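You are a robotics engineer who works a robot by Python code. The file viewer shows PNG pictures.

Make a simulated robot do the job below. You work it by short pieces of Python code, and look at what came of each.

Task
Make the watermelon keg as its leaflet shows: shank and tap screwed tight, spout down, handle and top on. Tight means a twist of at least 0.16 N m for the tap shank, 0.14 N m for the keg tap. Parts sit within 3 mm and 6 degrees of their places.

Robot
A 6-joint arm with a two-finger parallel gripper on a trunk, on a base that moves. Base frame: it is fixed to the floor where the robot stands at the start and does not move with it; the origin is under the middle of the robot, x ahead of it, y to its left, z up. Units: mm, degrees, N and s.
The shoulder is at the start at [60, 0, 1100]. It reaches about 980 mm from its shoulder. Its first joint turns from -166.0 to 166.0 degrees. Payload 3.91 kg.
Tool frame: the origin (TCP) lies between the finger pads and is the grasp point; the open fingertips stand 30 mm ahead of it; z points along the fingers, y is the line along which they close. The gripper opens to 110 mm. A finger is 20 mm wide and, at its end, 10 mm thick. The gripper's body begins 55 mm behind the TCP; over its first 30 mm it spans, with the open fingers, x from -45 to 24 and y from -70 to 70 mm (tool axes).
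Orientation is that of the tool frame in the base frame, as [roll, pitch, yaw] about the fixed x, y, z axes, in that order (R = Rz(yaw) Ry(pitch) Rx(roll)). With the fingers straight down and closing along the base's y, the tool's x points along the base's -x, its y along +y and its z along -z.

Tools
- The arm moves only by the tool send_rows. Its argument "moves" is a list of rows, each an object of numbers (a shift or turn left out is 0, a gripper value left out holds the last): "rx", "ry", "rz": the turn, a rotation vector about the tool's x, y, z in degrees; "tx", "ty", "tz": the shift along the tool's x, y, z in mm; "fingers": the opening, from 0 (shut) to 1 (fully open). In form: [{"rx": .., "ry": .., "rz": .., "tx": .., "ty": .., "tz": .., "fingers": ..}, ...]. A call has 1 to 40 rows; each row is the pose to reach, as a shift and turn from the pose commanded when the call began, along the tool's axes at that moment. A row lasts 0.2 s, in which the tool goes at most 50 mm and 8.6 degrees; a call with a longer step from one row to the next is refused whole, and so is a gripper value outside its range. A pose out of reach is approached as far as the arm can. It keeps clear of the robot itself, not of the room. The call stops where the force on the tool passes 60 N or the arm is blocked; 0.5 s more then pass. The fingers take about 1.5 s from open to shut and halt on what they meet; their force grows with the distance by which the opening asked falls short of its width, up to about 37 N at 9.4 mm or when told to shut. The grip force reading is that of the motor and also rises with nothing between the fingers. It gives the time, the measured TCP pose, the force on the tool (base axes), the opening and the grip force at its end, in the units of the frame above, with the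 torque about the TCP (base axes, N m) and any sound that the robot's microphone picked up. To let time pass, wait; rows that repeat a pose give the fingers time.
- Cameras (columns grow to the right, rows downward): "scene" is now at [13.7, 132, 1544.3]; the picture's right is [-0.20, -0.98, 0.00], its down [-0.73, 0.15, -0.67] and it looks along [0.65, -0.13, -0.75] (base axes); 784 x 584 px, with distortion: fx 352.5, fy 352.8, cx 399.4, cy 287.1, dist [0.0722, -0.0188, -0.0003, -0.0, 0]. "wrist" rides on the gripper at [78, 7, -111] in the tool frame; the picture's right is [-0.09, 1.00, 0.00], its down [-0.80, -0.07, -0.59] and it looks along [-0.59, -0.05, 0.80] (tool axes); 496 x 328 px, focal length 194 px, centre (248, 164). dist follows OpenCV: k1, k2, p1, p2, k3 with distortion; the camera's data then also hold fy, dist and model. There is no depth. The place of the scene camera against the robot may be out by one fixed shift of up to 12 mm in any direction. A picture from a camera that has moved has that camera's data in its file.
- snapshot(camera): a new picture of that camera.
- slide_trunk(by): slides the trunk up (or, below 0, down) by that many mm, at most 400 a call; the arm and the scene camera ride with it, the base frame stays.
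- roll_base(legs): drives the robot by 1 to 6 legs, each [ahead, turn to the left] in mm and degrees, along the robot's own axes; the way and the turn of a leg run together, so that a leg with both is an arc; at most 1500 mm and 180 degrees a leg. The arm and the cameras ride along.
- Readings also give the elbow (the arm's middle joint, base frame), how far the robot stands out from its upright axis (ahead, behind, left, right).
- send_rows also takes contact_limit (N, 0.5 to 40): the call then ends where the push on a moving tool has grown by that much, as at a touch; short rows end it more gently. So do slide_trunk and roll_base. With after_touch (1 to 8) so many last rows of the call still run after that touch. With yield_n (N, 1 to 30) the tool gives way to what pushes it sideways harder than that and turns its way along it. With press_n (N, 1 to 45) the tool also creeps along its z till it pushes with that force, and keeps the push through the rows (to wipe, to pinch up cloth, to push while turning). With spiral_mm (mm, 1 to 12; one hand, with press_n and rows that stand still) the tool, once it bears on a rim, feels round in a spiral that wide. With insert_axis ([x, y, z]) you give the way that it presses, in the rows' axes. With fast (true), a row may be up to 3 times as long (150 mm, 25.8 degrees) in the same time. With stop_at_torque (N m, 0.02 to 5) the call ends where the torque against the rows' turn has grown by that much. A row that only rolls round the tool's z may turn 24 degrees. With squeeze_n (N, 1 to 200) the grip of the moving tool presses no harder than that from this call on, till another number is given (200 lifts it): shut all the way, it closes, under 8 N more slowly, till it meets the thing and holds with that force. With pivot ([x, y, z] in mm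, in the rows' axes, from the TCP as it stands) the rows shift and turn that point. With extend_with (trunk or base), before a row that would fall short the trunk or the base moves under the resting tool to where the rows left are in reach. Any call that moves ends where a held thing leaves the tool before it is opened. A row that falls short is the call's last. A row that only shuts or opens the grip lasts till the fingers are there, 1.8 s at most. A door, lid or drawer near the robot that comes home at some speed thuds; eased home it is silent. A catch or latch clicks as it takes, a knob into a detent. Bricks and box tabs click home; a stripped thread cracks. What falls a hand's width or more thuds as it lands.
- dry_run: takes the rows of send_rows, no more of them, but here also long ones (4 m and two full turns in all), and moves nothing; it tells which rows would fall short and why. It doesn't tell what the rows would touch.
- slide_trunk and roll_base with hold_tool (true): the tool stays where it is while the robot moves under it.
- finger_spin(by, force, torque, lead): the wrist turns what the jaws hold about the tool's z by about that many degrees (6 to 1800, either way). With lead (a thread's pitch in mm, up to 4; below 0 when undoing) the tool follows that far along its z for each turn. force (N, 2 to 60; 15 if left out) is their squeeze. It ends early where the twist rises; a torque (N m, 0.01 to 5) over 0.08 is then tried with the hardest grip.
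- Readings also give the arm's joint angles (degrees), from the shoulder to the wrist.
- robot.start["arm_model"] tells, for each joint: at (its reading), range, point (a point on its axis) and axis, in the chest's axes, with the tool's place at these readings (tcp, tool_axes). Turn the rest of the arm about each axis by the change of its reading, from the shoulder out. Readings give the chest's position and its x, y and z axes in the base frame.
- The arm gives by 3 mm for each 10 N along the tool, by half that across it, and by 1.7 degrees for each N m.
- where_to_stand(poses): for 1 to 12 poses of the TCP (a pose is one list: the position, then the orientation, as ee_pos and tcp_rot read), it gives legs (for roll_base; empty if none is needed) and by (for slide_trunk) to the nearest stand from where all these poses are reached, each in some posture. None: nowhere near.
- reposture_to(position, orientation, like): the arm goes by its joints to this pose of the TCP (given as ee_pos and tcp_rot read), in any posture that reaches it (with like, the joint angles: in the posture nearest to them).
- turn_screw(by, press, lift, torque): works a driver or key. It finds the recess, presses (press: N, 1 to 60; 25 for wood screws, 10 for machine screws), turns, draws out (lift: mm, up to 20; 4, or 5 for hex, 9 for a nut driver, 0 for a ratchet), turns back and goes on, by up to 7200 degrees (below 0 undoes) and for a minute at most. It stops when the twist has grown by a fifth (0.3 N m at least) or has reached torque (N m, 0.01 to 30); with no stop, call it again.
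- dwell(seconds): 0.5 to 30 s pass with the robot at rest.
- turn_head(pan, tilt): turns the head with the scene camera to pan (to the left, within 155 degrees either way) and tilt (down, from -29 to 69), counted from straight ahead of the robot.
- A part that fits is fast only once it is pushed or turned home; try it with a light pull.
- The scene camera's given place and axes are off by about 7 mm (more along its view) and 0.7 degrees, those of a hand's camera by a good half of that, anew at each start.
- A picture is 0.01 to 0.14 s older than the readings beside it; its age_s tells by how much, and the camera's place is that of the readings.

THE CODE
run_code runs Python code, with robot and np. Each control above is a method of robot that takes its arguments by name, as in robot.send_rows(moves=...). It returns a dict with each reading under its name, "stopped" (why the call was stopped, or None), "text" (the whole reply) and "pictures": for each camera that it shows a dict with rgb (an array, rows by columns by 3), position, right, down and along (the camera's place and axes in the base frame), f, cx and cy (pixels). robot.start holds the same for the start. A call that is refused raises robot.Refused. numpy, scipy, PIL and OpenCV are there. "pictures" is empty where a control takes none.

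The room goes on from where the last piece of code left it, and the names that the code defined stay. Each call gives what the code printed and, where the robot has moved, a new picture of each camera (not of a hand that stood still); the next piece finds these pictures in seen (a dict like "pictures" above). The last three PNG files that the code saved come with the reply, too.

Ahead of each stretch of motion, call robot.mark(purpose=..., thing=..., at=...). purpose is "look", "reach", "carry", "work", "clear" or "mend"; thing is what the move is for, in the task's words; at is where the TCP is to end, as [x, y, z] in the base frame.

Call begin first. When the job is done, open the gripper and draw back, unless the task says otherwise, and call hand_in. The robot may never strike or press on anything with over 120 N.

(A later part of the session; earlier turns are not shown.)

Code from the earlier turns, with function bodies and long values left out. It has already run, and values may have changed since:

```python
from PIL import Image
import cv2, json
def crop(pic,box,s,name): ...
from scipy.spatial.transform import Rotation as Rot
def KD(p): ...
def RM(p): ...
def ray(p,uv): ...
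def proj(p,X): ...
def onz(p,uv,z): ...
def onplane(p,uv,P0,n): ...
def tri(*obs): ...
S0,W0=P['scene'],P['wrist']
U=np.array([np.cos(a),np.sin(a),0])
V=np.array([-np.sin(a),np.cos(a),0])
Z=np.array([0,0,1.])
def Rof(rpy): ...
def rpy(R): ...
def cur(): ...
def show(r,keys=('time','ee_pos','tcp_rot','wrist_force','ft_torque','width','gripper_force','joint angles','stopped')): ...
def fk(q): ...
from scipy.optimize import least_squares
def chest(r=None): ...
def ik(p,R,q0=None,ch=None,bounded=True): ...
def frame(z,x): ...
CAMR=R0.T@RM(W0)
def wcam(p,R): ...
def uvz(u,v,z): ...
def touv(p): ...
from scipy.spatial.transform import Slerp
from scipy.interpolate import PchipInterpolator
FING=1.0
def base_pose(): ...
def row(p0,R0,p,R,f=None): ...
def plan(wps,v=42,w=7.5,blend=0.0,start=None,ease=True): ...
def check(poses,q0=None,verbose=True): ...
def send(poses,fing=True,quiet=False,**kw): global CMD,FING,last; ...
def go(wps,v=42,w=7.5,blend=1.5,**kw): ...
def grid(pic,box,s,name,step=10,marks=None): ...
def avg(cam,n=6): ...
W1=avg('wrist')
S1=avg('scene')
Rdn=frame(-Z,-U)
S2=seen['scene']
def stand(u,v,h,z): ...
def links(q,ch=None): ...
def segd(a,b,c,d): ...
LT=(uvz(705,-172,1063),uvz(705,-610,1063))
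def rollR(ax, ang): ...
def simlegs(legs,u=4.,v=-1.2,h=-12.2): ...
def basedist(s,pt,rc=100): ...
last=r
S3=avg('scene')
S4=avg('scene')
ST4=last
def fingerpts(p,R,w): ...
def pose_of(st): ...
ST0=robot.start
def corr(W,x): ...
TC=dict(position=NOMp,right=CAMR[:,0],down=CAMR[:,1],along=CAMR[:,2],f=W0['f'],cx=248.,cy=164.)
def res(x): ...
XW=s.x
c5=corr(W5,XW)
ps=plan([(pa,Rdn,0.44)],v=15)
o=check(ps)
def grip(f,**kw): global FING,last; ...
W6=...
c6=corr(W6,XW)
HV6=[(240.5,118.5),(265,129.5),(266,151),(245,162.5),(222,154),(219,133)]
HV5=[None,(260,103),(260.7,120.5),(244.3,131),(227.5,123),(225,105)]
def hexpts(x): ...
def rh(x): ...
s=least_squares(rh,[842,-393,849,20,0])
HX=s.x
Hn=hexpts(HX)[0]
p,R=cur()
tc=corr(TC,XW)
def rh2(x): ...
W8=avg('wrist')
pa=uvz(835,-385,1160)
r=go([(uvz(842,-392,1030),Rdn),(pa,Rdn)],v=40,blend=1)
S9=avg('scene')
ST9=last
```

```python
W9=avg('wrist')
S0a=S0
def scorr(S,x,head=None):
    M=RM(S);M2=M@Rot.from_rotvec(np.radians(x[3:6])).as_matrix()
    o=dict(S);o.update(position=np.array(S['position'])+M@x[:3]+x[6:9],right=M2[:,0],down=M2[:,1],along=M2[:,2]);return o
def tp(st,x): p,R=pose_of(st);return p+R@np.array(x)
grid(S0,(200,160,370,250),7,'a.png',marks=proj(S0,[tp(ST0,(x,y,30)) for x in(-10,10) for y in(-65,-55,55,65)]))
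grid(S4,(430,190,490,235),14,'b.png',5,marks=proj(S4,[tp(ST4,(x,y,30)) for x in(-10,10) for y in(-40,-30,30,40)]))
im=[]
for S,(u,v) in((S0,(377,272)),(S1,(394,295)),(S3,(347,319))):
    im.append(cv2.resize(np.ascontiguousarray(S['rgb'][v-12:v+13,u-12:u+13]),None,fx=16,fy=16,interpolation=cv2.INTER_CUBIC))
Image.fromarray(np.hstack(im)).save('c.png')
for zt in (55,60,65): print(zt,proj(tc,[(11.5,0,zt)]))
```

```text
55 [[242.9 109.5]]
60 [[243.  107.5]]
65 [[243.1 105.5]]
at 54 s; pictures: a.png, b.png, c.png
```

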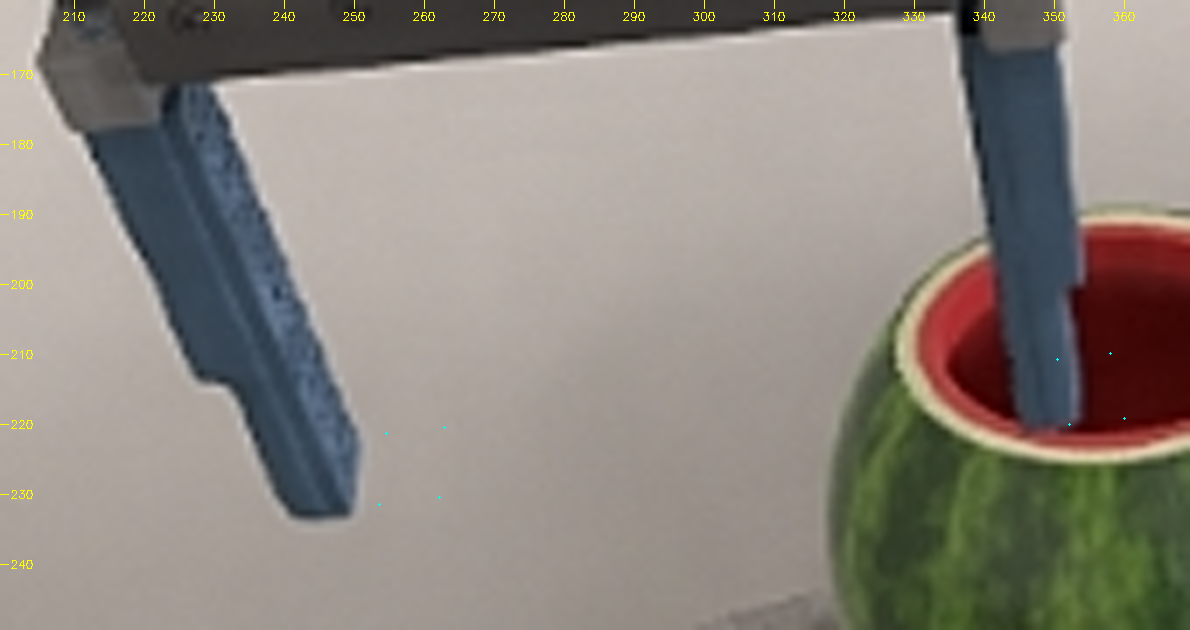

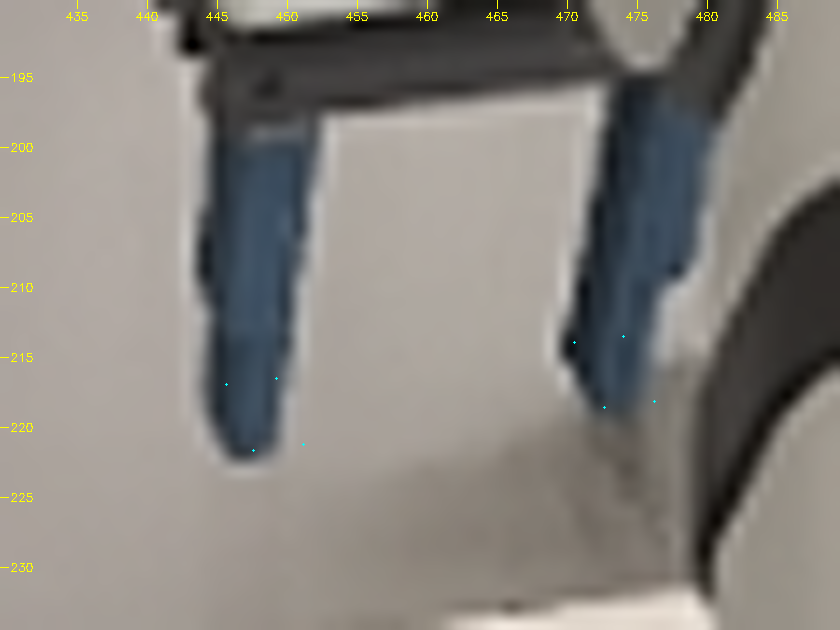

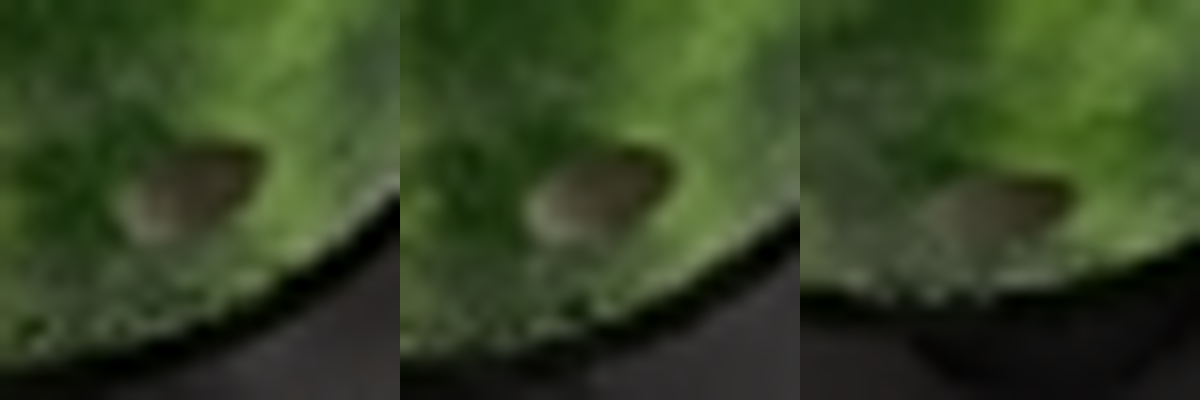

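```python
KN=[(S0,tp(ST0,(10,55,30)),(249.5,233)),(S0,tp(ST0,(-10,55,30)),(251,222.5)),(S0,tp(ST0,(10,-55,30)),(344.8,220.7)),
    (S4,tp(ST4,(10,30,30)),(449.3,222)),(S4,tp(ST4,(10,-30,30)),(471.5,219.5)),(S4,tp(ST4,(-10,-30,30)),(469.3,214.3)),(S9,tp(ST9,(10,16.4,30)),(459.5,178))]
SV={'FL':[('s',S0,(365.3,417.5)),('s',S1,(376,444)),('s',S3,(306.3,465.5)),('w',W0,(230.3,28.5))],
'FR':[('s',S0,(610,315.5)),('s',S1,(634,350.5)),('s',S2,(273,238)),('s',S3,(599.5,408)),('w',W0,(34,103))],
'LTL':[('s',S0,(403,194)),('s',S1,(422.7,218.7)),('s',S3,(388.5,243.5)),('w',W1,(39,47.5))],
'BL':[('s',S0,(305,254)),('s',S1,(323.5,273)),('w',W9,(443,75))],
'LBL':[('s',S0,(426,309.7)),('s',S1,(440.8,334.7)),('s',S3,(401,358.7)),('w',W0,(183.5,124.5))],
'hole':[('s',S0,(376.6,271.6)),('s',S1,(394.1,294.6)),('s',S3,(346.8,319.5))],
'stem':[('s',S0,(398,328)),('s',S1,(412.3,353)),('s',S3,(360,379.5)),('s',S2,(95,435.5))]}
def obsc(o,x): return [((scorr(P_,x) if k=='s' else corr(P_,XW)),uv) for k,P_,uv in o]
def res2(x):
    r=[x[:3]/[4,4,7],x[3:6]/.5,x[6:9]/6]
    for S,X,uv in KN: r.append((proj(scorr(S,x),X)[0]-uv)/.8)
    for k,o in SV.items():
        ob=obsc(o,x);X,_=tri(*ob)
        for W,uv in ob: r.append((proj(W,X)[0]-uv)/.7)
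    return np.concatenate(r)
s=least_squares(res2,np.zeros(9),loss='soft_l1');XS=s.x;print(np.round(XS,2).tolist(),np.round(s.fun[9:23],1))
for k,o in SV.items():
    X,e=tri(*obsc(o,XS));print(k,touv(X),e)
# rim (outer edge of the cream ring) and foot
RIM={0:[(328,209),(388,205.5),(355,225.5),(358,189.5)],1:[(349.3,233),(407.7,230),(378,249),(379,214.3)],3:[(306.3,257),(367.7,252),(333,276.3),(340,233)]}
FOOT={0:[(337,293),(398.3,290),(366,314.5)],1:[(352.7,314),(413.7,311.5),(382,337.3)],3:[(319.7,329),(381.7,323),(348,352.7)]}
SS={0:S0,1:S1,3:S3}
def circ(D,x0,fixz=None):
    def f(x):
        z=fixz or x[2]
        return np.array([np.linalg.norm((onz(scorr(SS[k],XS),uv,z)-uvz(x[0],x[1],z)))-x[3] for k in D for uv in D[k]])
    s=least_squares(f,x0);return s.x,np.round(s.fun,1)
print('rim',circ(RIM,[690,-56,1070,65]));print('foot',circ(FOOT,[690,-56,790,85]),circ(FOOT,[690,-56,790,85],795))
```

```text
[2.4, -0.49, 14.68, 0.21, -0.24, 0.37, 4.2, -6.38, -2.22] [ 0.8 -0.4  0.4 -0.3 -0.1  0.7  0.7 -0.4  0.4 -0.9  0.3 -0.2  0.2  0.2]
FL [354.4  65.2 793.3] [0.5, 0.2, 0.5, 0.7]
FR [ 351.5 -597.5  796.3] [1.1, 1.8, 2.5, 2.4, 4.5]
LTL [ 707.3 -177.2 1061.3] [1.9, 1.1, 0.7, 0.6]
BL [904.   62.7 796.4] [1.9, 1.0, 0.9]
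LBL [ 554.3 -175.5  803.1] [1.5, 1.3, 0.7, 0.5]
hole [585.5 -59.4 964.4] [0.4, 0.2, 0.3]
stem [487.1 -67.7 868.2] [0.7, 1.6, 1.3, 1.8]
rim (array([ 684. ,  -60.7, 1073.8,   65.5]), array([-0.8,  0.3, -0.1,  0.9,  0.1, -1.3, -0.1, -0.9, -0.1,  0.2,  1. ,
        0.7]))
foot (array([681.9, -59.8, 800.1,  84.4]), array([-1.2,  1.2, -0.4,  0.8, -0.9,  0.9,  0.4, -0.1, -0.8])) (array([685.9, -60.4, 790. ,  84.9]), array([-1.5,  1.6, -0.9,  0.5, -0.4,  0.4,  1.4, -0.9, -0.2]))
at 54 s; pictures: none, as the robot has not moved
```

```python
print(touv(chest()[0]))
for uc in(-60,-100,-140):
  for zt in(1180,):
    ch=stand(uc,-219,-0.5,zt)
    for u in (440,500,560):
        q,e=ik(uvz(u,-60,964),rollR(U,60),[-30,40,0,130,30,-90,-100],ch);L=links(q,ch);print(uc,zt,u,q,e,'elbow',touv(L[3]))
    q,e=ik(uvz(684,-60,1150),Rdn,[-30,40,0,100,0,70,0],ch);print(' lid',q,e)
    q,e=ik(uvz(455,-250,830),Rdn,[-30,40,0,100,0,70,0],ch);print(' tap',q,e)
```

```text
[  92.8 -218.5 1179.7]
-60 1180 440 [ -34.7   63.5    0.   136.4   35.8 -106.4 -108.5] 0.0 elbow [ 310.1   -9.  1324.7]
-60 1180 500 [ -28.9   62.1    0.   129.3   28.9  -99.9 -114.6] 0.0 elbow [ 326.3  -43.  1334.2]
-60 1180 560 [ -24.7   61.9    0.   121.1   24.2  -92.7 -118.8] 0.0 elbow [ 337.9  -67.6 1335.4]
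 lid [-13.6  50.8   0.   52.6   0.   76.6  13.1] 0.0
 tap [  3.3  53.2   0.  114.9   0.   11.9  -3.8] 0.0
-100 1180 440 [ -30.6   62.4    0.   131.8   30.9 -102.2 -112.8] 0.0 elbow [ 281.7  -32.9 1332. ]
-100 1180 500 [ -26.    61.8    0.   123.9   25.6  -95.2 -117.5] 0.0 elbow [ 294.3  -60.3 1335.9]
-100 1180 560 [ -22.5   62.4    0.   115.1   22.   -87.6 -121. ] 0.0 elbow [ 304.9  -80.2 1332. ]
 lid [-12.9  61.7   0.   31.4   0.   87.   12.4] 0.0
 tap [  3.   55.2   0.  107.5   0.   17.3  -3.5] 0.0
-140 1180 440 [ -27.4   61.9    0.   126.6   27.1  -97.6 -116.1] 0.0 elbow [ 250.5  -52.1 1335.5]
-140 1180 500 [ -23.5   62.1    0.   118.1   23.1  -90.2 -119.9] 0.0 elbow [ 261.4  -74.2 1334.1]
-140 1180 560 [ -20.6   63.4    0.   108.6   20.3  -82.5 -122.8] 0.0 elbow [ 271.7  -90.5 1325.2]
 lid [-12.3  71.9   0.   11.2   0.   94.6  11.8] 21.8
 tap [ 2.8 57.7  0.  99.6  0.  22.7 -3.3] 0.0
at 54 s; pictures: none, as the robot has not moved
```

```python
TZ=795.
def handpts(w=35,tip=60):
    P_=[(0,0,tip)]+[(x,s*(w/2+t),z) for x in(-10,10) for s in(-1,1) for t,z in((10,30),(20,5),(20,-30))]
    P_+=[(x,y,z) for x in(-26,26) for y in(-72,0,72) for z in(-55,-115)]+[(-45,0,-70),(-45,0,-110)]
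    P_+=[(x,y,z) for x in(75,115) for y in(-18,30) for z in(-105,-150)]
    P_+=[(55*np.cos(a),55*np.sin(a),z) for a in np.arange(0,6.28,.785) for z in(-140,-205,-250)]
    return np.array(P_,float)
def obst(X,lid=True):
    q=np.c_[X@U,X@V,X[:,2]];d={}
    e=(q-[684,-60,990])/[104,104,112];d['melon']=((np.linalg.norm(e,axis=1)-1)*104).min()
    a=np.array([554,TZ]);b=np.array([707,1061]);s=np.clip(((q[:,[0,2]]-a)@(b-a))/((b-a)@(b-a)),0,1)
    dd=np.linalg.norm(q[:,[0,2]]-(a+s[:,None]*(b-a)),axis=1);dv=np.maximum(0,np.maximum(q[:,1]+175,-600-q[:,1]))
    d['leaf']=np.hypot(dd,dv).min()
    d['table']=np.where(q[:,0]>330,q[:,2]-TZ,500).min();d['wall']=(908-q[:,0]).min()
    if lid:
        e=(q-[478,-68,800])/[72,72,40];d['lid']=min(((np.linalg.norm(e,axis=1)-1)*40).min(),np.linalg.norm(q-[485,-68,862],axis=1).min()-8)
    return d
def clearq(qs,w=35,tip=60,ch=None,lid=True):
    c,C=ch or chest();best={}
    for q in qs:
        t,R,pts=fk(q);X=(c+C@t)+handpts(w,tip)@(C@R).T
        for k,v in obst(X,lid).items(): best[k]=min(best.get(k,1e9),round(v))
        L=[c+C@p for p in pts];F=np.array([L[3]+(L[5]-L[3])*s for s in np.linspace(0,1,12)])
        for k,v in obst(F,lid).items(): best['arm_'+k]=min(best.get('arm_'+k,1e9),round(v-60))
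    return best
def clearp(poses,**kw):
    o=check(poses);return clearq([np.insert(q[:6],2,0) for q in o],**kw)
robot.mark(purpose='carry',thing='tap shank',at=(cur()[0]-U*163).tolist())
r=robot.roll_base(legs=[[-163,0]]);last=r;CMD=None;show(r);print(touv(chest()[0]),r['robot x, y, heading'])
p1=uvz(445,-60,964);R1=rollR(U,150)
q1,e=ik(p1,R1,[-30,60,0,130,30,-100,-20]);q0=np.array(last['joint angles']);print(q0,q1,e)
qs=[q0+(q1-q0)*s for s in np.linspace(0,1,21)]
print(clearq(qs));c,C=chest()
for q in qs[::2]: print(touv(c+C@fk(q)[0]))
```

```text
{'time': 55.7, 'ee_pos': [734.3, -233.4, 1159.9], 'tcp_rot': [-180.0, 0.2, -168.0], 'wrist_force': [-0.3, 0.4, -1.6], 'ft_torque': [-0.06, 0.0, 0.02], 'width': 32.8, 'gripper_force': 36.6, 'joint angles': [13.3, 50.0, 0.0, 52.4, 0.0, 77.4, -13.6], 'stopped': None}
[ -71.9 -216.4 1179.1] [-23.5, -225.6, 11.8]
[ 13.3  50.    0.   52.4   0.   77.4 -13.6] [ -32.4   62.9    0.   134.8   33.2 -104.9  -20.4] 0.0
{'melon': -99, 'leaf': 0, 'table': 34, 'wall': 152, 'lid': 0, 'arm_melon': 0, 'arm_leaf': 59, 'arm_table': 114, 'arm_wall': 176, 'arm_lid': 76}
[ 668.8 -384.2 1160. ]
[ 705.3 -323.2 1094.7]
[ 725.4 -261.5 1037. ]
[ 729.2 -204.4  987.8]
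[ 717.9 -156.   947.8]
[ 693.1 -118.6  918.1]
[657.  -92.8 900.2]
[612.1 -77.1 895.3]
[560.6 -69.  904.5]
[504.5 -64.5 927.9]
[445. -60. 964.]
at 56 s; pictures: scene, wrist
```

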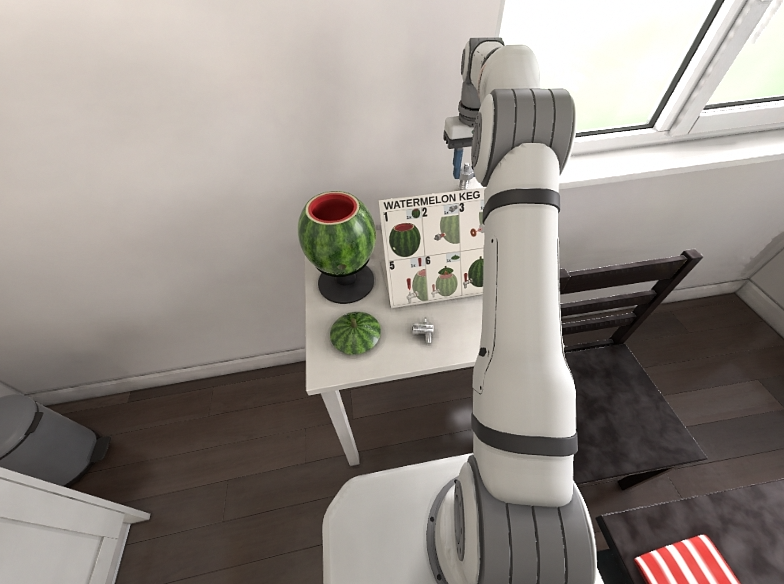

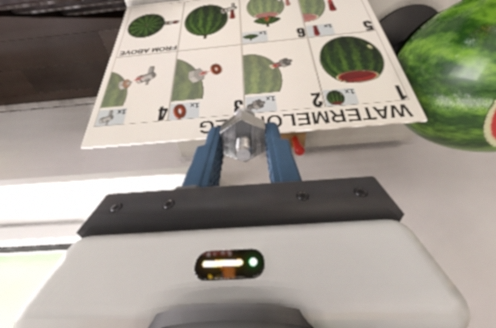

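```python
W10=avg('wrist',10);S10=avg('scene',10);ST10=last
# rectify the leaflet
src=np.float32([[426,124],[81,150],[128,0+0],[362,0]])
c10=corr(W10,XW)
def rectify(pic,name):
    us=np.linspace(-175,-597,1266);ts=np.linspace(1,0,900)
    G=np.array([[554+153*t,v,797+264*t] for t in ts for v in us]);G=G[:,[0]]*U+G[:,[1]]*V+G[:,[2]]*Z
    m=proj(pic,G).reshape(len(ts),len(us),2).astype(np.float32)
    Image.fromarray(cv2.remap(pic['rgb'],m[...,0],m[...,1],cv2.INTER_CUBIC)).save(name)
rectify(c10,'a.png')
from scipy.interpolate import CubicSpline
def jpath(qs,endpose=None,v=44,w=7.8,f1=None):
    """smooth joint path -> one pose per row, corrected so that it starts at the commanded pose and ends at endpose"""
    qs=np.array(qs,float);c,C=chest()
    d=np.r_[0,np.cumsum(np.linalg.norm(np.diff(qs,axis=0),axis=1))];d/=d[-1]
    sp=PchipInterpolator(d,qs);s=np.linspace(0,1,300);Q=sp(s)
    T=[fk(q)[:2] for q in Q];Pp=np.array([c+C@t for t,_ in T]);Rr=Rot.from_matrix(np.array([C@R for _,R in T]))
    p0,R0=base_pose();pe,Re=endpose or (Pp[-1],Rr[-1].as_matrix())
    Pp=Pp+np.outer(1-s,p0-Pp[0])+np.outer(s,pe-Pp[-1])
    e0=(Rot.from_matrix(R0)*Rr[0].inv()).as_rotvec();e1=(Rot.from_matrix(Re)*Rr[-1].inv()).as_rotvec()
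    Rr=Rot.from_rotvec(np.outer(1-s,e0)+np.outer(s,e1))*Rr
    cost=np.r_[0,np.cumsum(np.maximum(np.linalg.norm(np.diff(Pp,axis=0),axis=1)/v,np.degrees((Rr[1:]*Rr[:-1].inv()).magnitude())/w))]
    n=int(np.ceil(cost[-1]+1.4));wts=np.ones(n);wts[0]=.5;wts[-1]=.35;wts[-2]=.75
    xs=np.cumsum(wts)/wts.sum()*cost[-1];ss=np.interp(xs,cost,s);sl=Slerp(s,Rr)
    poses=[(np.array([np.interp(x,s,Pp[:,k]) for k in range(3)]),sl(min(x,1)).as_matrix(),FING if f1 is None else FING+(f1-FING)*x) for x in ss]
    return poses,sp(ss)
def inplane(wrist,pitch,j7):
    """joints with the wrist centre at wrist, tool in the arm's plane, pitched forward from straight down"""
    c,C=chest();sh=c+C@np.array([60,0,0]);h=wrist-sh;h[2]=0;h/=np.linalg.norm(h)
    t=np.radians(pitch);z=h*np.sin(t)-Z*np.cos(t);R=frame(z,-h*np.cos(t)-Z*np.sin(t))
    def f(x):
        q=np.array([x[0],x[1],0,x[2],0,x[3],0]);t_,R_,_=fk(q);return np.r_[c+C@t_-(wrist+z*205),Rot.from_matrix(C@R_@R.T).as_rotvec()*300]
    x=least_squares(f,[0,40,100,0]).x;return np.array([x[0],x[1],0,x[2],0,x[3],j7])
qb=inplane(uvz(450,-320,1330),15,-16);qc=inplane(uvz(310,-190,1150),60,-18);print(qb,qc)
ps,Q=jpath([q0,qb,qc,q1],(p1,R1));print(len(ps),clearq(Q))
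for (p,R,f),q in zip(ps,Q): print(touv(p),q)
p0_,R0_=base_pose()
print(robot.dry_run(moves=[row(p0_,R0_,p,R) for p,R,f in ps])['text'])
```

```text
[ 12.1  19.5   0.  111.5   0.   34.1 -16. ] [ -5.3  29.3   0.  141.8   0.  -51.1 -18. ]
18 {'melon': 43, 'leaf': 74, 'table': 54, 'wall': 204, 'lid': 52, 'arm_melon': 246, 'arm_leaf': 259, 'arm_table': 327, 'arm_wall': 200, 'arm_lid': 111}
[ 650.5 -378.8 1169.4] [ 13.3  45.7   0.   59.1   0.   74.6 -13.8]
[ 612.5 -368.4 1182.3] [ 13.2  37.3   0.   72.1   0.   68.  -14.3]
[ 573.  -356.7 1184.6] [ 13.   29.6   0.   85.1   0.   59.9 -14.8]
[ 535.5 -344.5 1172.7] [ 12.7  23.2   0.   97.7   0.   49.8 -15.3]
[ 507.6 -333.8 1144.5] [ 12.2  19.7   0.  108.5   0.   38.1 -15.8]
[ 493.2 -323.3 1107.2] [ 11.4  19.7   0.  116.5   0.   25.9 -16.3]
[ 484.1 -303.1 1072.8] [  9.4  20.6   0.  124.2   0.   11.2 -16.6]
[ 478.7 -279.1 1050.1] [  6.8  21.9   0.  130.4   0.   -3.1 -16.9]
[ 476.  -255.  1038.4] [  4.   23.4   0.  135.    0.  -16.  -17.2]
[ 475.7 -231.1 1034.7] [  1.2  25.1   0.  138.4   0.  -27.8 -17.4]
[ 478.2 -207.1 1037.1] [ -1.6  26.8   0.  140.7   0.  -38.5 -17.6]
[ 484.  -183.1 1044.2] [ -4.4  28.6   0.  141.8   0.  -48.1 -17.9]
[ 491.8 -157.5 1052.4] [ -7.4  31.    0.  141.8   0.5 -57.4 -18.2]
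[ 493.4 -127.6 1048.6] [-12.2  36.    0.  141.6   4.5 -69.5 -18.7]
[ 483.8  -99.3 1024.1] [-19.2  44.8   0.  140.5  13.4 -83.7 -19.3]
[466.6 -79.3 993.3] [-26.   54.    0.  138.3  23.5 -95.3 -19.9]
[452.  -66.2 972.8] [ -30.5   60.2    0.   136.    30.3 -102.1  -20.3]
[445. -60. 964.] [ -32.4   62.9    0.   134.8   33.2 -104.9  -20.4]
every row is in reach
at 56 s; pictures: scene, wrist, a.png
```

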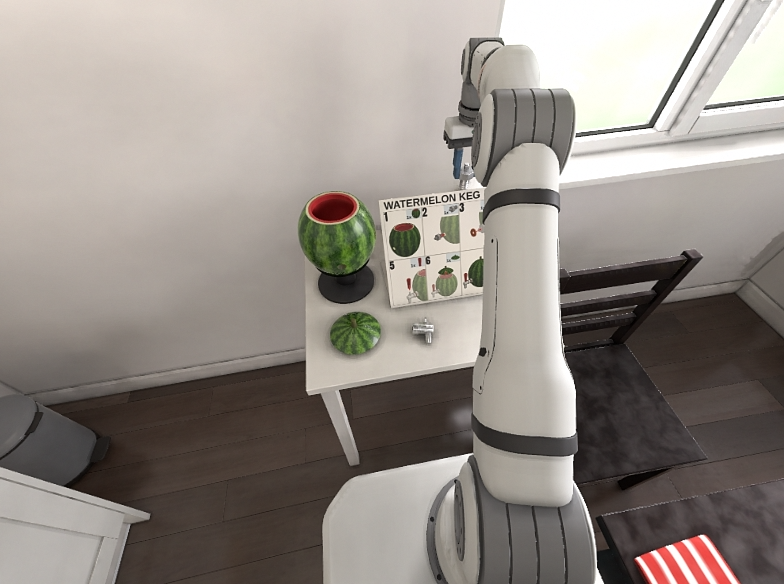

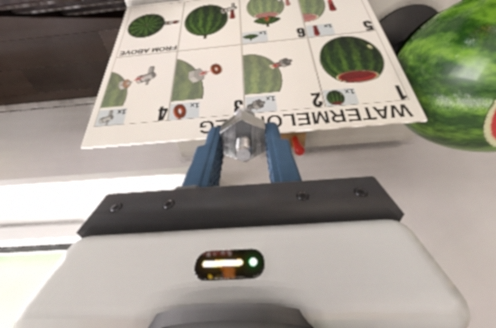

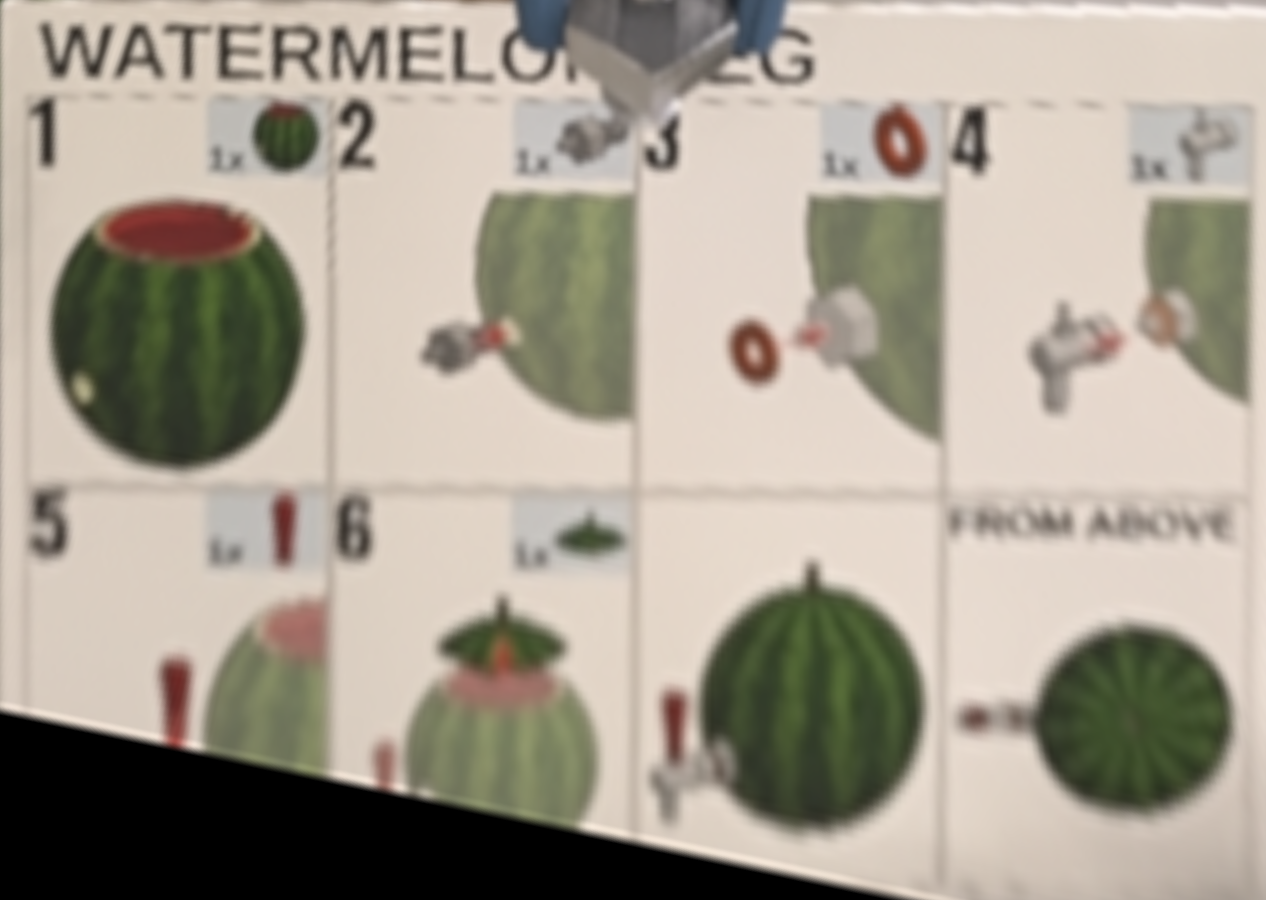

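```python
robot.mark(purpose='carry',thing='tap shank',at=p1.tolist())
r=send(ps)
W11=avg('wrist');S11=avg('scene');ST11=last
c11=corr(W11,XW)
grid(W11,(170,20,330,170),7,'a.png',marks=proj(c11,uvz(585.5,-59.4,964.4)))
print(touv(cur()[0]))
```

```text
{'time': 59.7, 'ee_pos': [447.9, 34.5, 964.7], 'tcp_rot': [-90.2, 60.2, -77.9], 'wrist_force': [-0.3, -0.3, -1.5], 'ft_torque': [-0.02, 0.02, 0.01], 'width': 32.8, 'gripper_force': 36.8, 'joint angles': [-32.3, 62.8, 0.0, 134.7, 33.0, -104.7, -20.5], 'stopped': None}
[445.1 -60.9 964.7]
at 60 s; pictures: scene, wrist, a.png
```

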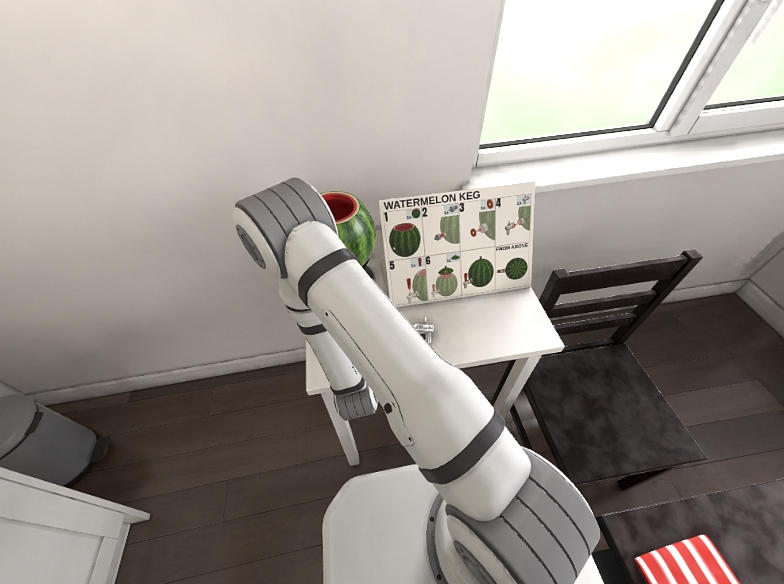

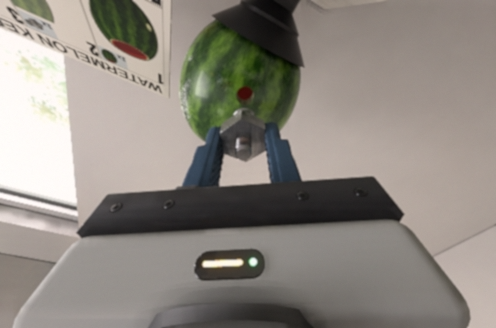

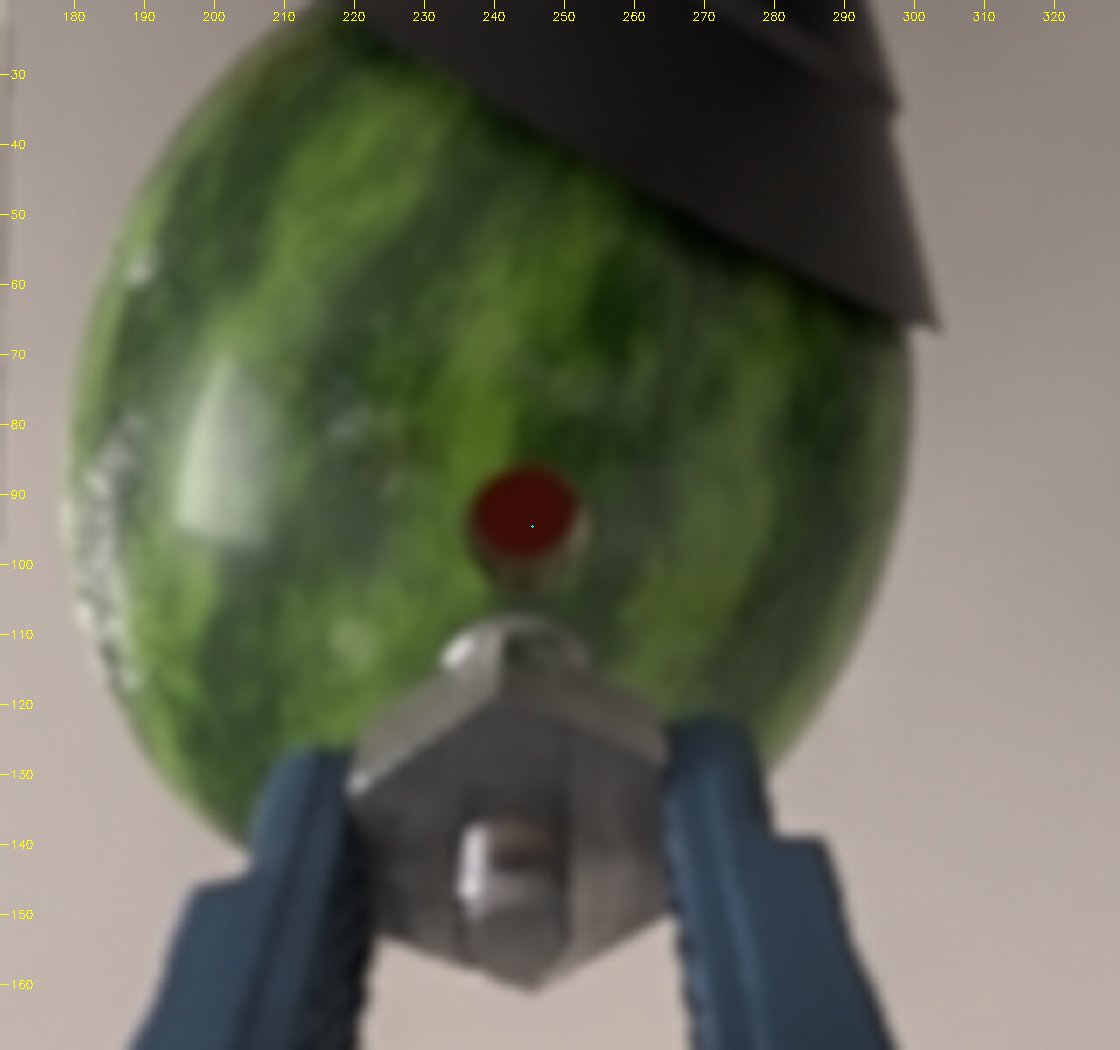

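```python
p2=uvz(470,-60,964);R2=rollR(U,40)
ps=plan([(p2,R2)],w=20);print(clearp(ps))
robot.mark(purpose='carry',thing='tap shank',at=p2.tolist())
try:
    r=send(ps)
except robot.Refused as e:
    print('refused',e);r=send(plan([(p2,R2)],w=8.3))
W12=avg('wrist');ST12=last;c12=corr(W12,XW)
grid(W12,(215,70,275,130),16,'a.png',5,marks=proj(c12,uvz(585.5,-59.4,964.4)))
grid(W11,(215,70,275,130),16,'b.png',5)
```

```text
n 7 qmin [ -32.3   62.3  131.9   30.4 -104.7 -132.9    0. ] qmax [ -30.1   62.8  134.6   33.  -102.2  -30.5    0. ] end [ -30.1   62.3  131.9   30.4 -102.2 -132.9    0. ] maxstep [ 0.4  0.1  0.5  0.5  0.5 20.1]
{'melon': 52, 'leaf': 153, 'table': 61, 'wall': 378, 'lid': 56, 'arm_melon': 248, 'arm_leaf': 294, 'arm_table': 440, 'arm_wall': 536, 'arm_lid': 102}
refused row 1 steps farther than a row can; nothing moved
{'time': 63.2, 'ee_pos': [470.9, 38.9, 964.0], 'tcp_rot': [-89.6, -49.9, -77.9], 'wrist_force': [0.0, 0.3, -1.1], 'ft_torque': [-0.01, 0.05, 0.03], 'width': 32.8, 'gripper_force': 37.1, 'joint angles': [-30.0, 62.4, 0.0, 131.9, 30.2, -102.6, -132.7], 'stopped': None}
at 63 s; pictures: scene, wrist, a.png, b.png
```

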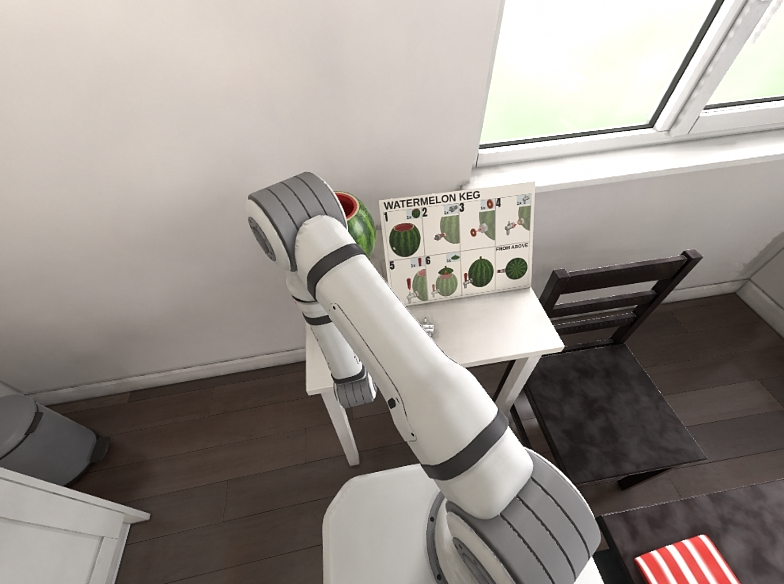

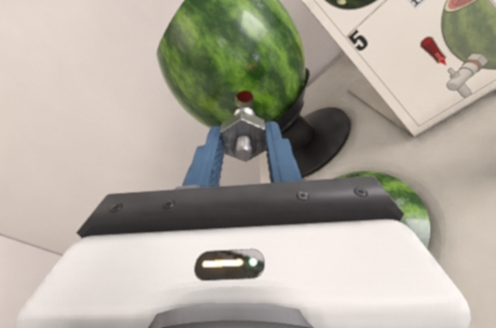

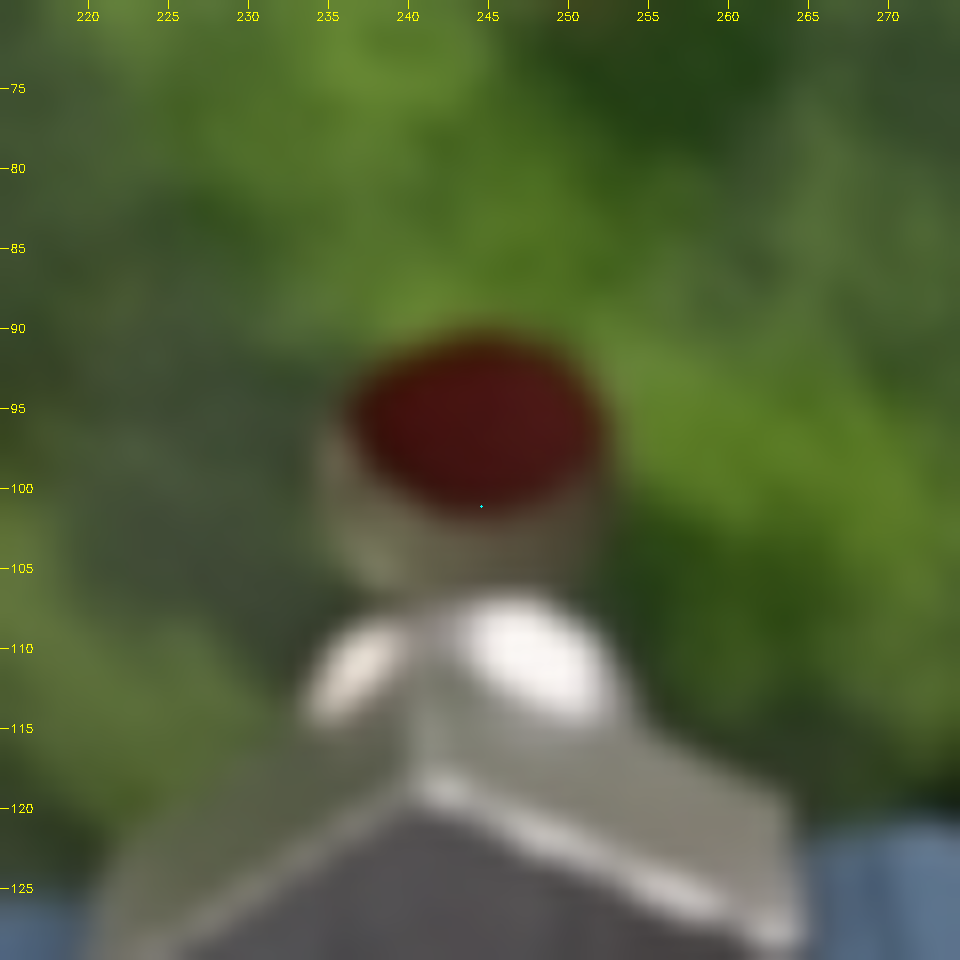

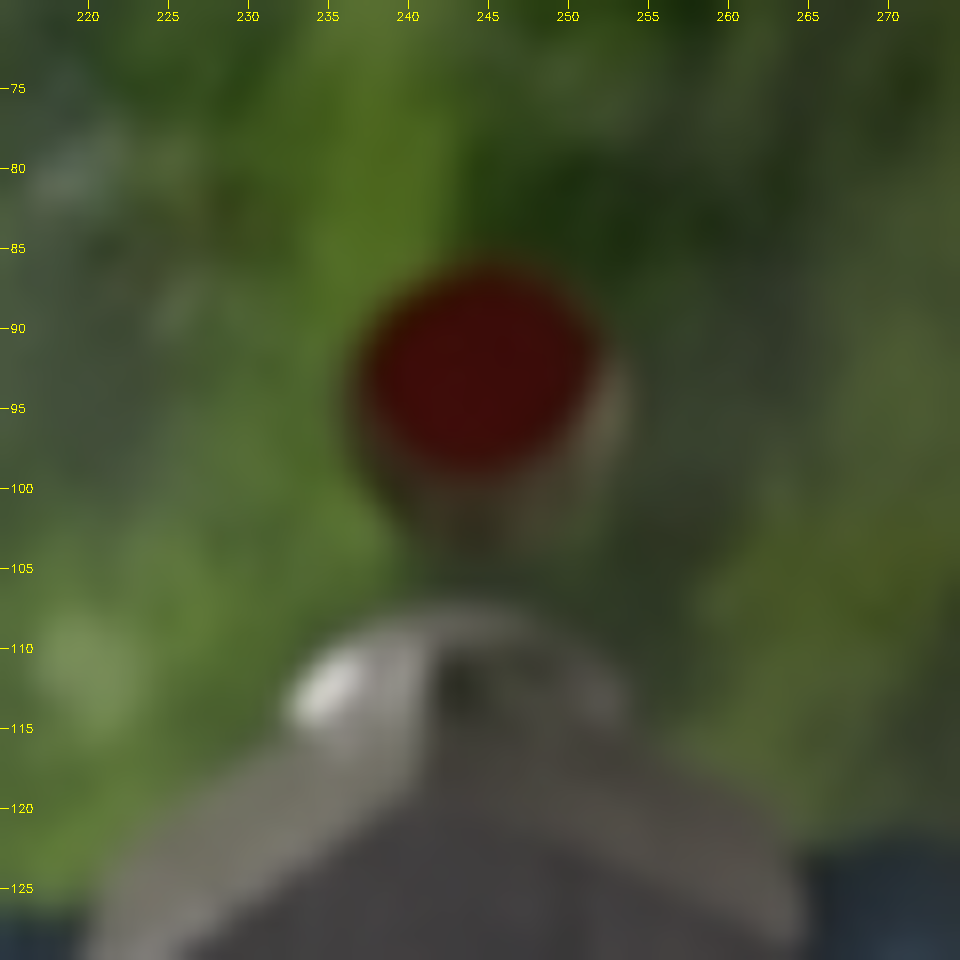

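```python
OUT=[(c11,[(236,94.5),(244.7,85.7),(253.7,94.5),(244.7,104),(238.5,88.5),(251,88.7),(238.5,101),(251.3,101)]),(c12,[(234,99),(236.3,94.3),(244.5,90.3),(250,92.3),(252.8,98),(251.8,104),(236.8,105)])]
INN=[(c11,[(237.5,93.5),(239.5,97),(244,99.3),(249,97.3),(251.7,92.5)]),(c12,[(236.8,96),(239.5,99.7),(244.5,101.8),(249.5,100.2),(252,96.5)])]
def fh(x,free=True):
    c=uvz(*x[:3]);ax=U+V*x[3]+Z*x[4];ax/=np.linalg.norm(ax);n=U+Z*x[7];r=[]
    for D,cc in((OUT,c),(INN,c+ax*x[6])):
        for cam,pts in D:
            for uv in pts:
                X=onplane(cam,uv,cc,n)-c;r.append((np.linalg.norm(X-ax*(X@ax))-x[5])/.5)
    for W,uv in obsc(SV['hole'],XS): r+=list((proj(W,c)[0]-uv)/1.5)
    r+=[x[3]/(.2 if free else .001),x[4]/(.2 if free else .001),(x[7]-.25)/.1]
    return np.array(r)
for fr in(True,False):
    s=least_squares(fh,[585,-60,964,0,0,11,20,.25],args=(fr,));print(np.round(s.x,2).tolist(),round(s.cost,1))
HOLE=s.x
# melon axis from its outline in the hand views
for W,st in((W11,ST11),(W12,ST12)):
    p_,R_=pose_of(st);print(touv(p_),R_.T@(W['position']-p_),np.round(np.degrees(Rot.from_matrix(CAMR.T@R_.T@RM(W)).as_rotvec()),2).tolist())
def outline(pic,cam,c0):
    a=pic['rgb'].astype(float);g=(a[...,1]-np.maximum(a[...,0],a[...,2]))
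    return g
Image.fromarray(np.hstack([cv2.resize(np.ascontiguousarray(W['rgb'][0:190,140:370]),None,fx=3,fy=3,interpolation=cv2.INTER_CUBIC) for W in(W11,W12)])).save('a.png')
```

```text
[587.5, -59.64, 965.81, -0.04, 0.01, 10.99, 21.19, 0.21] 8.8
[586.95, -59.98, 965.84, -0.0, 0.0, 10.96, 22.56, 0.23] 12.4
[445.1 -60.9 964.7] [  78.5    7.1 -109.9] [0.02, 0.01, -0.03]
[468.5 -61.5 964. ] [  78.3    5.1 -110.2] [0.04, 0.1, 0.15]
at 63 s; pictures: a.png
```

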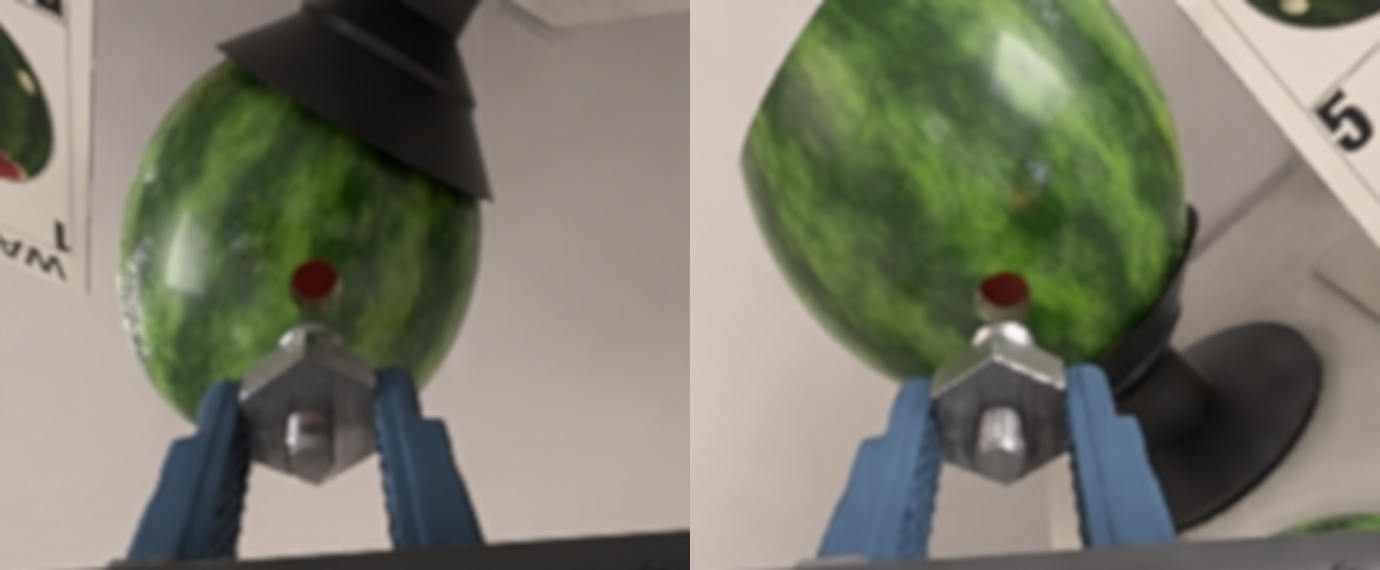

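```python
AX=U*np.cos(np.radians(1))-V*np.sin(np.radians(1));HC=uvz(587,-59.5,965.7)
def onaxis(d,ang,off=(0,0)):
    """TCP pose d mm along the axis from the hole's mouth; off = held part's axis in the tool"""
    R=rollR(AX,ang);return HC+AX*d-R@np.array([off[0],off[1],0]),R
def rel(p=None):
    p=cur()[0] if p is None else p;d=p-HC;return np.array([d@AX,d@np.cross(Z,AX),d[2]])
def ft(r=None):
    r=r or last;F=np.array(r['wrist_force']);T=np.array(r['ft_torque']);L=np.cross(Z,AX)
    return dict(F=np.round([F@AX,F@L,F[2]],1).tolist(),T=np.round([T@AX,T@L,T[2]],3).tolist())
print(ft())
p3,R3=onaxis(-72,20,(1,0));p4,R4=onaxis(-35,20,(1,0))
robot.mark(purpose='carry',thing='tap shank',at=p4.tolist())
r=go([(p3,R3)],v=25)
print(rel(),ft())
r=send(plan([(p4,R4)],v=2.5,ease=False),contact_limit=3);print(rel(),ft());print(r['text'])
W13=avg('wrist');ST13=last;grid(W13,(205,80,285,170),10,'a.png',5)
```

```text
{'F': [0.1, 0.3, -1.1], 'T': [-0.0, 0.051, 0.03]}
{'time': 64.4, 'ee_pos': [517.7, 49.5, 965.5], 'tcp_rot': [-89.6, -70.1, -79.3], 'wrist_force': [0.3, 0.8, -0.7], 'ft_torque': [-0.03, 0.0, 0.0], 'width': 32.8, 'gripper_force': 36.7, 'joint angles': [-27.1, 61.6, 0.0, 125.5, 27.9, -96.4, -156.8], 'stopped': None}
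[-70.5  -2.8  -0.2] {'F': [0.4, 0.7, -0.7], 'T': [-0.029, 0.006, 0.0]}
{'time': 67.0, 'ee_pos': [537.0, 54.8, 964.8], 'tcp_rot': [-89.9, -69.9, -79.0], 'wrist_force': [-0.9, -0.9, -2.5], 'ft_torque': [0.0, 0.06, 0.11], 'width': 32.8, 'gripper_force': 36.9, 'joint angles': [-25.7, 61.7, 0.0, 122.7, 26.2, -94.0, -158.0], 'stopped': "stopped in row 10: the force on the tool changed by as much as was asked; the commanded pose now lies on the row's line, as far along as the tool got"}
[-50.5  -1.3  -0.9] {'F': [-1.1, -0.7, -2.5], 'T': [0.012, 0.059, 0.11]}
time: 67.0
ee_pos: [537.0, 54.8, 964.8]
tcp_rot: [-89.9, -69.9, -79.0]
wrist_force: [-0.9, -0.9, -2.5]
ft_torque: [0.0, 0.06, 0.11]
width: 32.8
gripper_force: 36.9
joint angles: [-25.7, 61.7, 0.0, 122.7, 26.2, -94.0, -158.0]
elbow: [326.2, 9.6, 1335.5]
joints allow a turn about the tool's z of: [330.0, -10.0]
trunk travel left (down, up): [-604.0, 6.0]
robot x, y, heading: [-23.5, -225.6, 11.8]
stands out: [637.0, 260.0, 263.0, 263.0]
chest position: [-23.9, -227.7, 1179.7]
chest axes: [[0.9793, 0.2024, -0.0003], [-0.2024, 0.9793, -0.0001], [0.0003, 0.0001, 1.0]]
head pan, tilt: [-10.0, 49.9]
stopped in row 10: the force on the tool changed by as much as was asked; the commanded pose now lies on the row's line, as far along as the tool got
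at 67 s; pictures: scene, wrist, a.png
```

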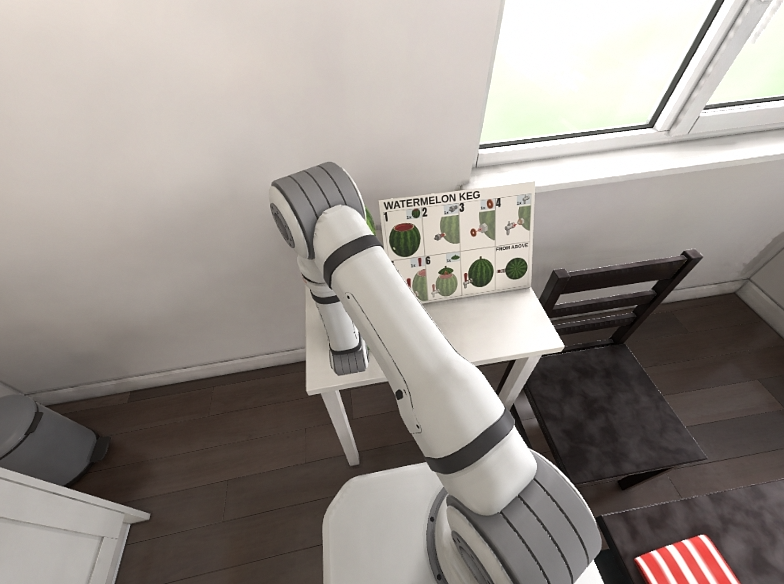

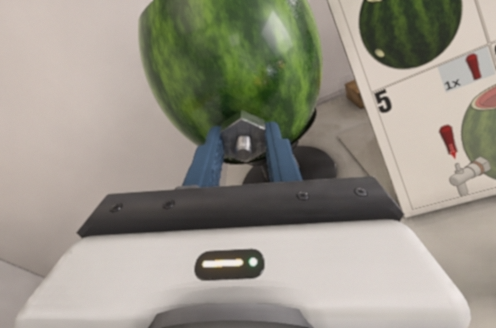

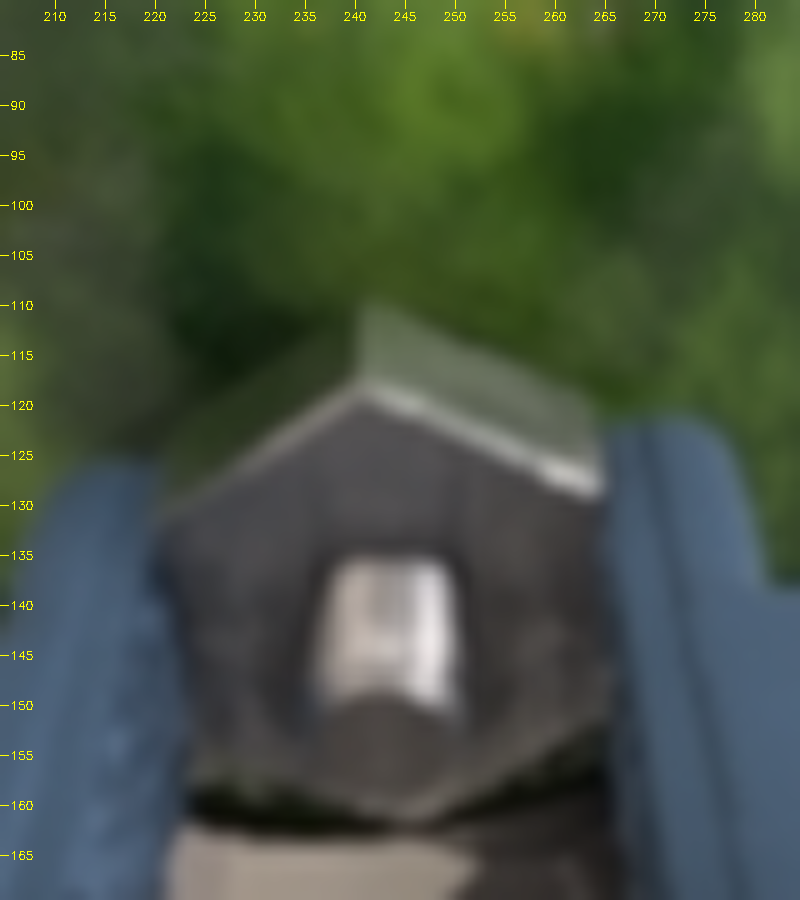

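```python
robot.mark(purpose='work',thing='tap shank',at=(cur()[0]+AX*3).tolist())
r=robot.send_rows(moves=[{}]*5,press_n=5);last=r;CMD=None
print(r['text']);print(rel(),ft())
```

```text
time: 68.1
ee_pos: [537.1, 54.7, 964.9]
tcp_rot: [-89.9, -70.1, -78.9]
wrist_force: [-5.8, -0.6, -3.0]
mean force: [-3.68, -0.79, -3.51]
ft_torque: [-0.02, -0.04, 0.01]
width: 32.8
gripper_force: 36.9
joint angles: [-25.6, 61.7, 0.0, 122.7, 26.1, -93.9, -158.0]
elbow: [328.1, 11.4, 1339.0]
joints allow a turn about the tool's z of: [330.0, -10.0]
trunk travel left (down, up): [-604.0, 6.0]
robot x, y, heading: [-23.5, -225.6, 11.8]
stands out: [637.0, 260.0, 263.0, 263.0]
chest position: [-24.3, -227.7, 1179.7]
chest axes: [[0.9793, 0.2025, 0.0001], [-0.2025, 0.9793, -0.0002], [-0.0001, 0.0001, 1.0]]
head pan, tilt: [-10.0, 49.9]
[-50.5  -1.4  -0.8] {'F': [-5.8, 0.5, -3.0], 'T': [-0.027, -0.035, 0.01]}
at 68 s; pictures: scene, wrist
```

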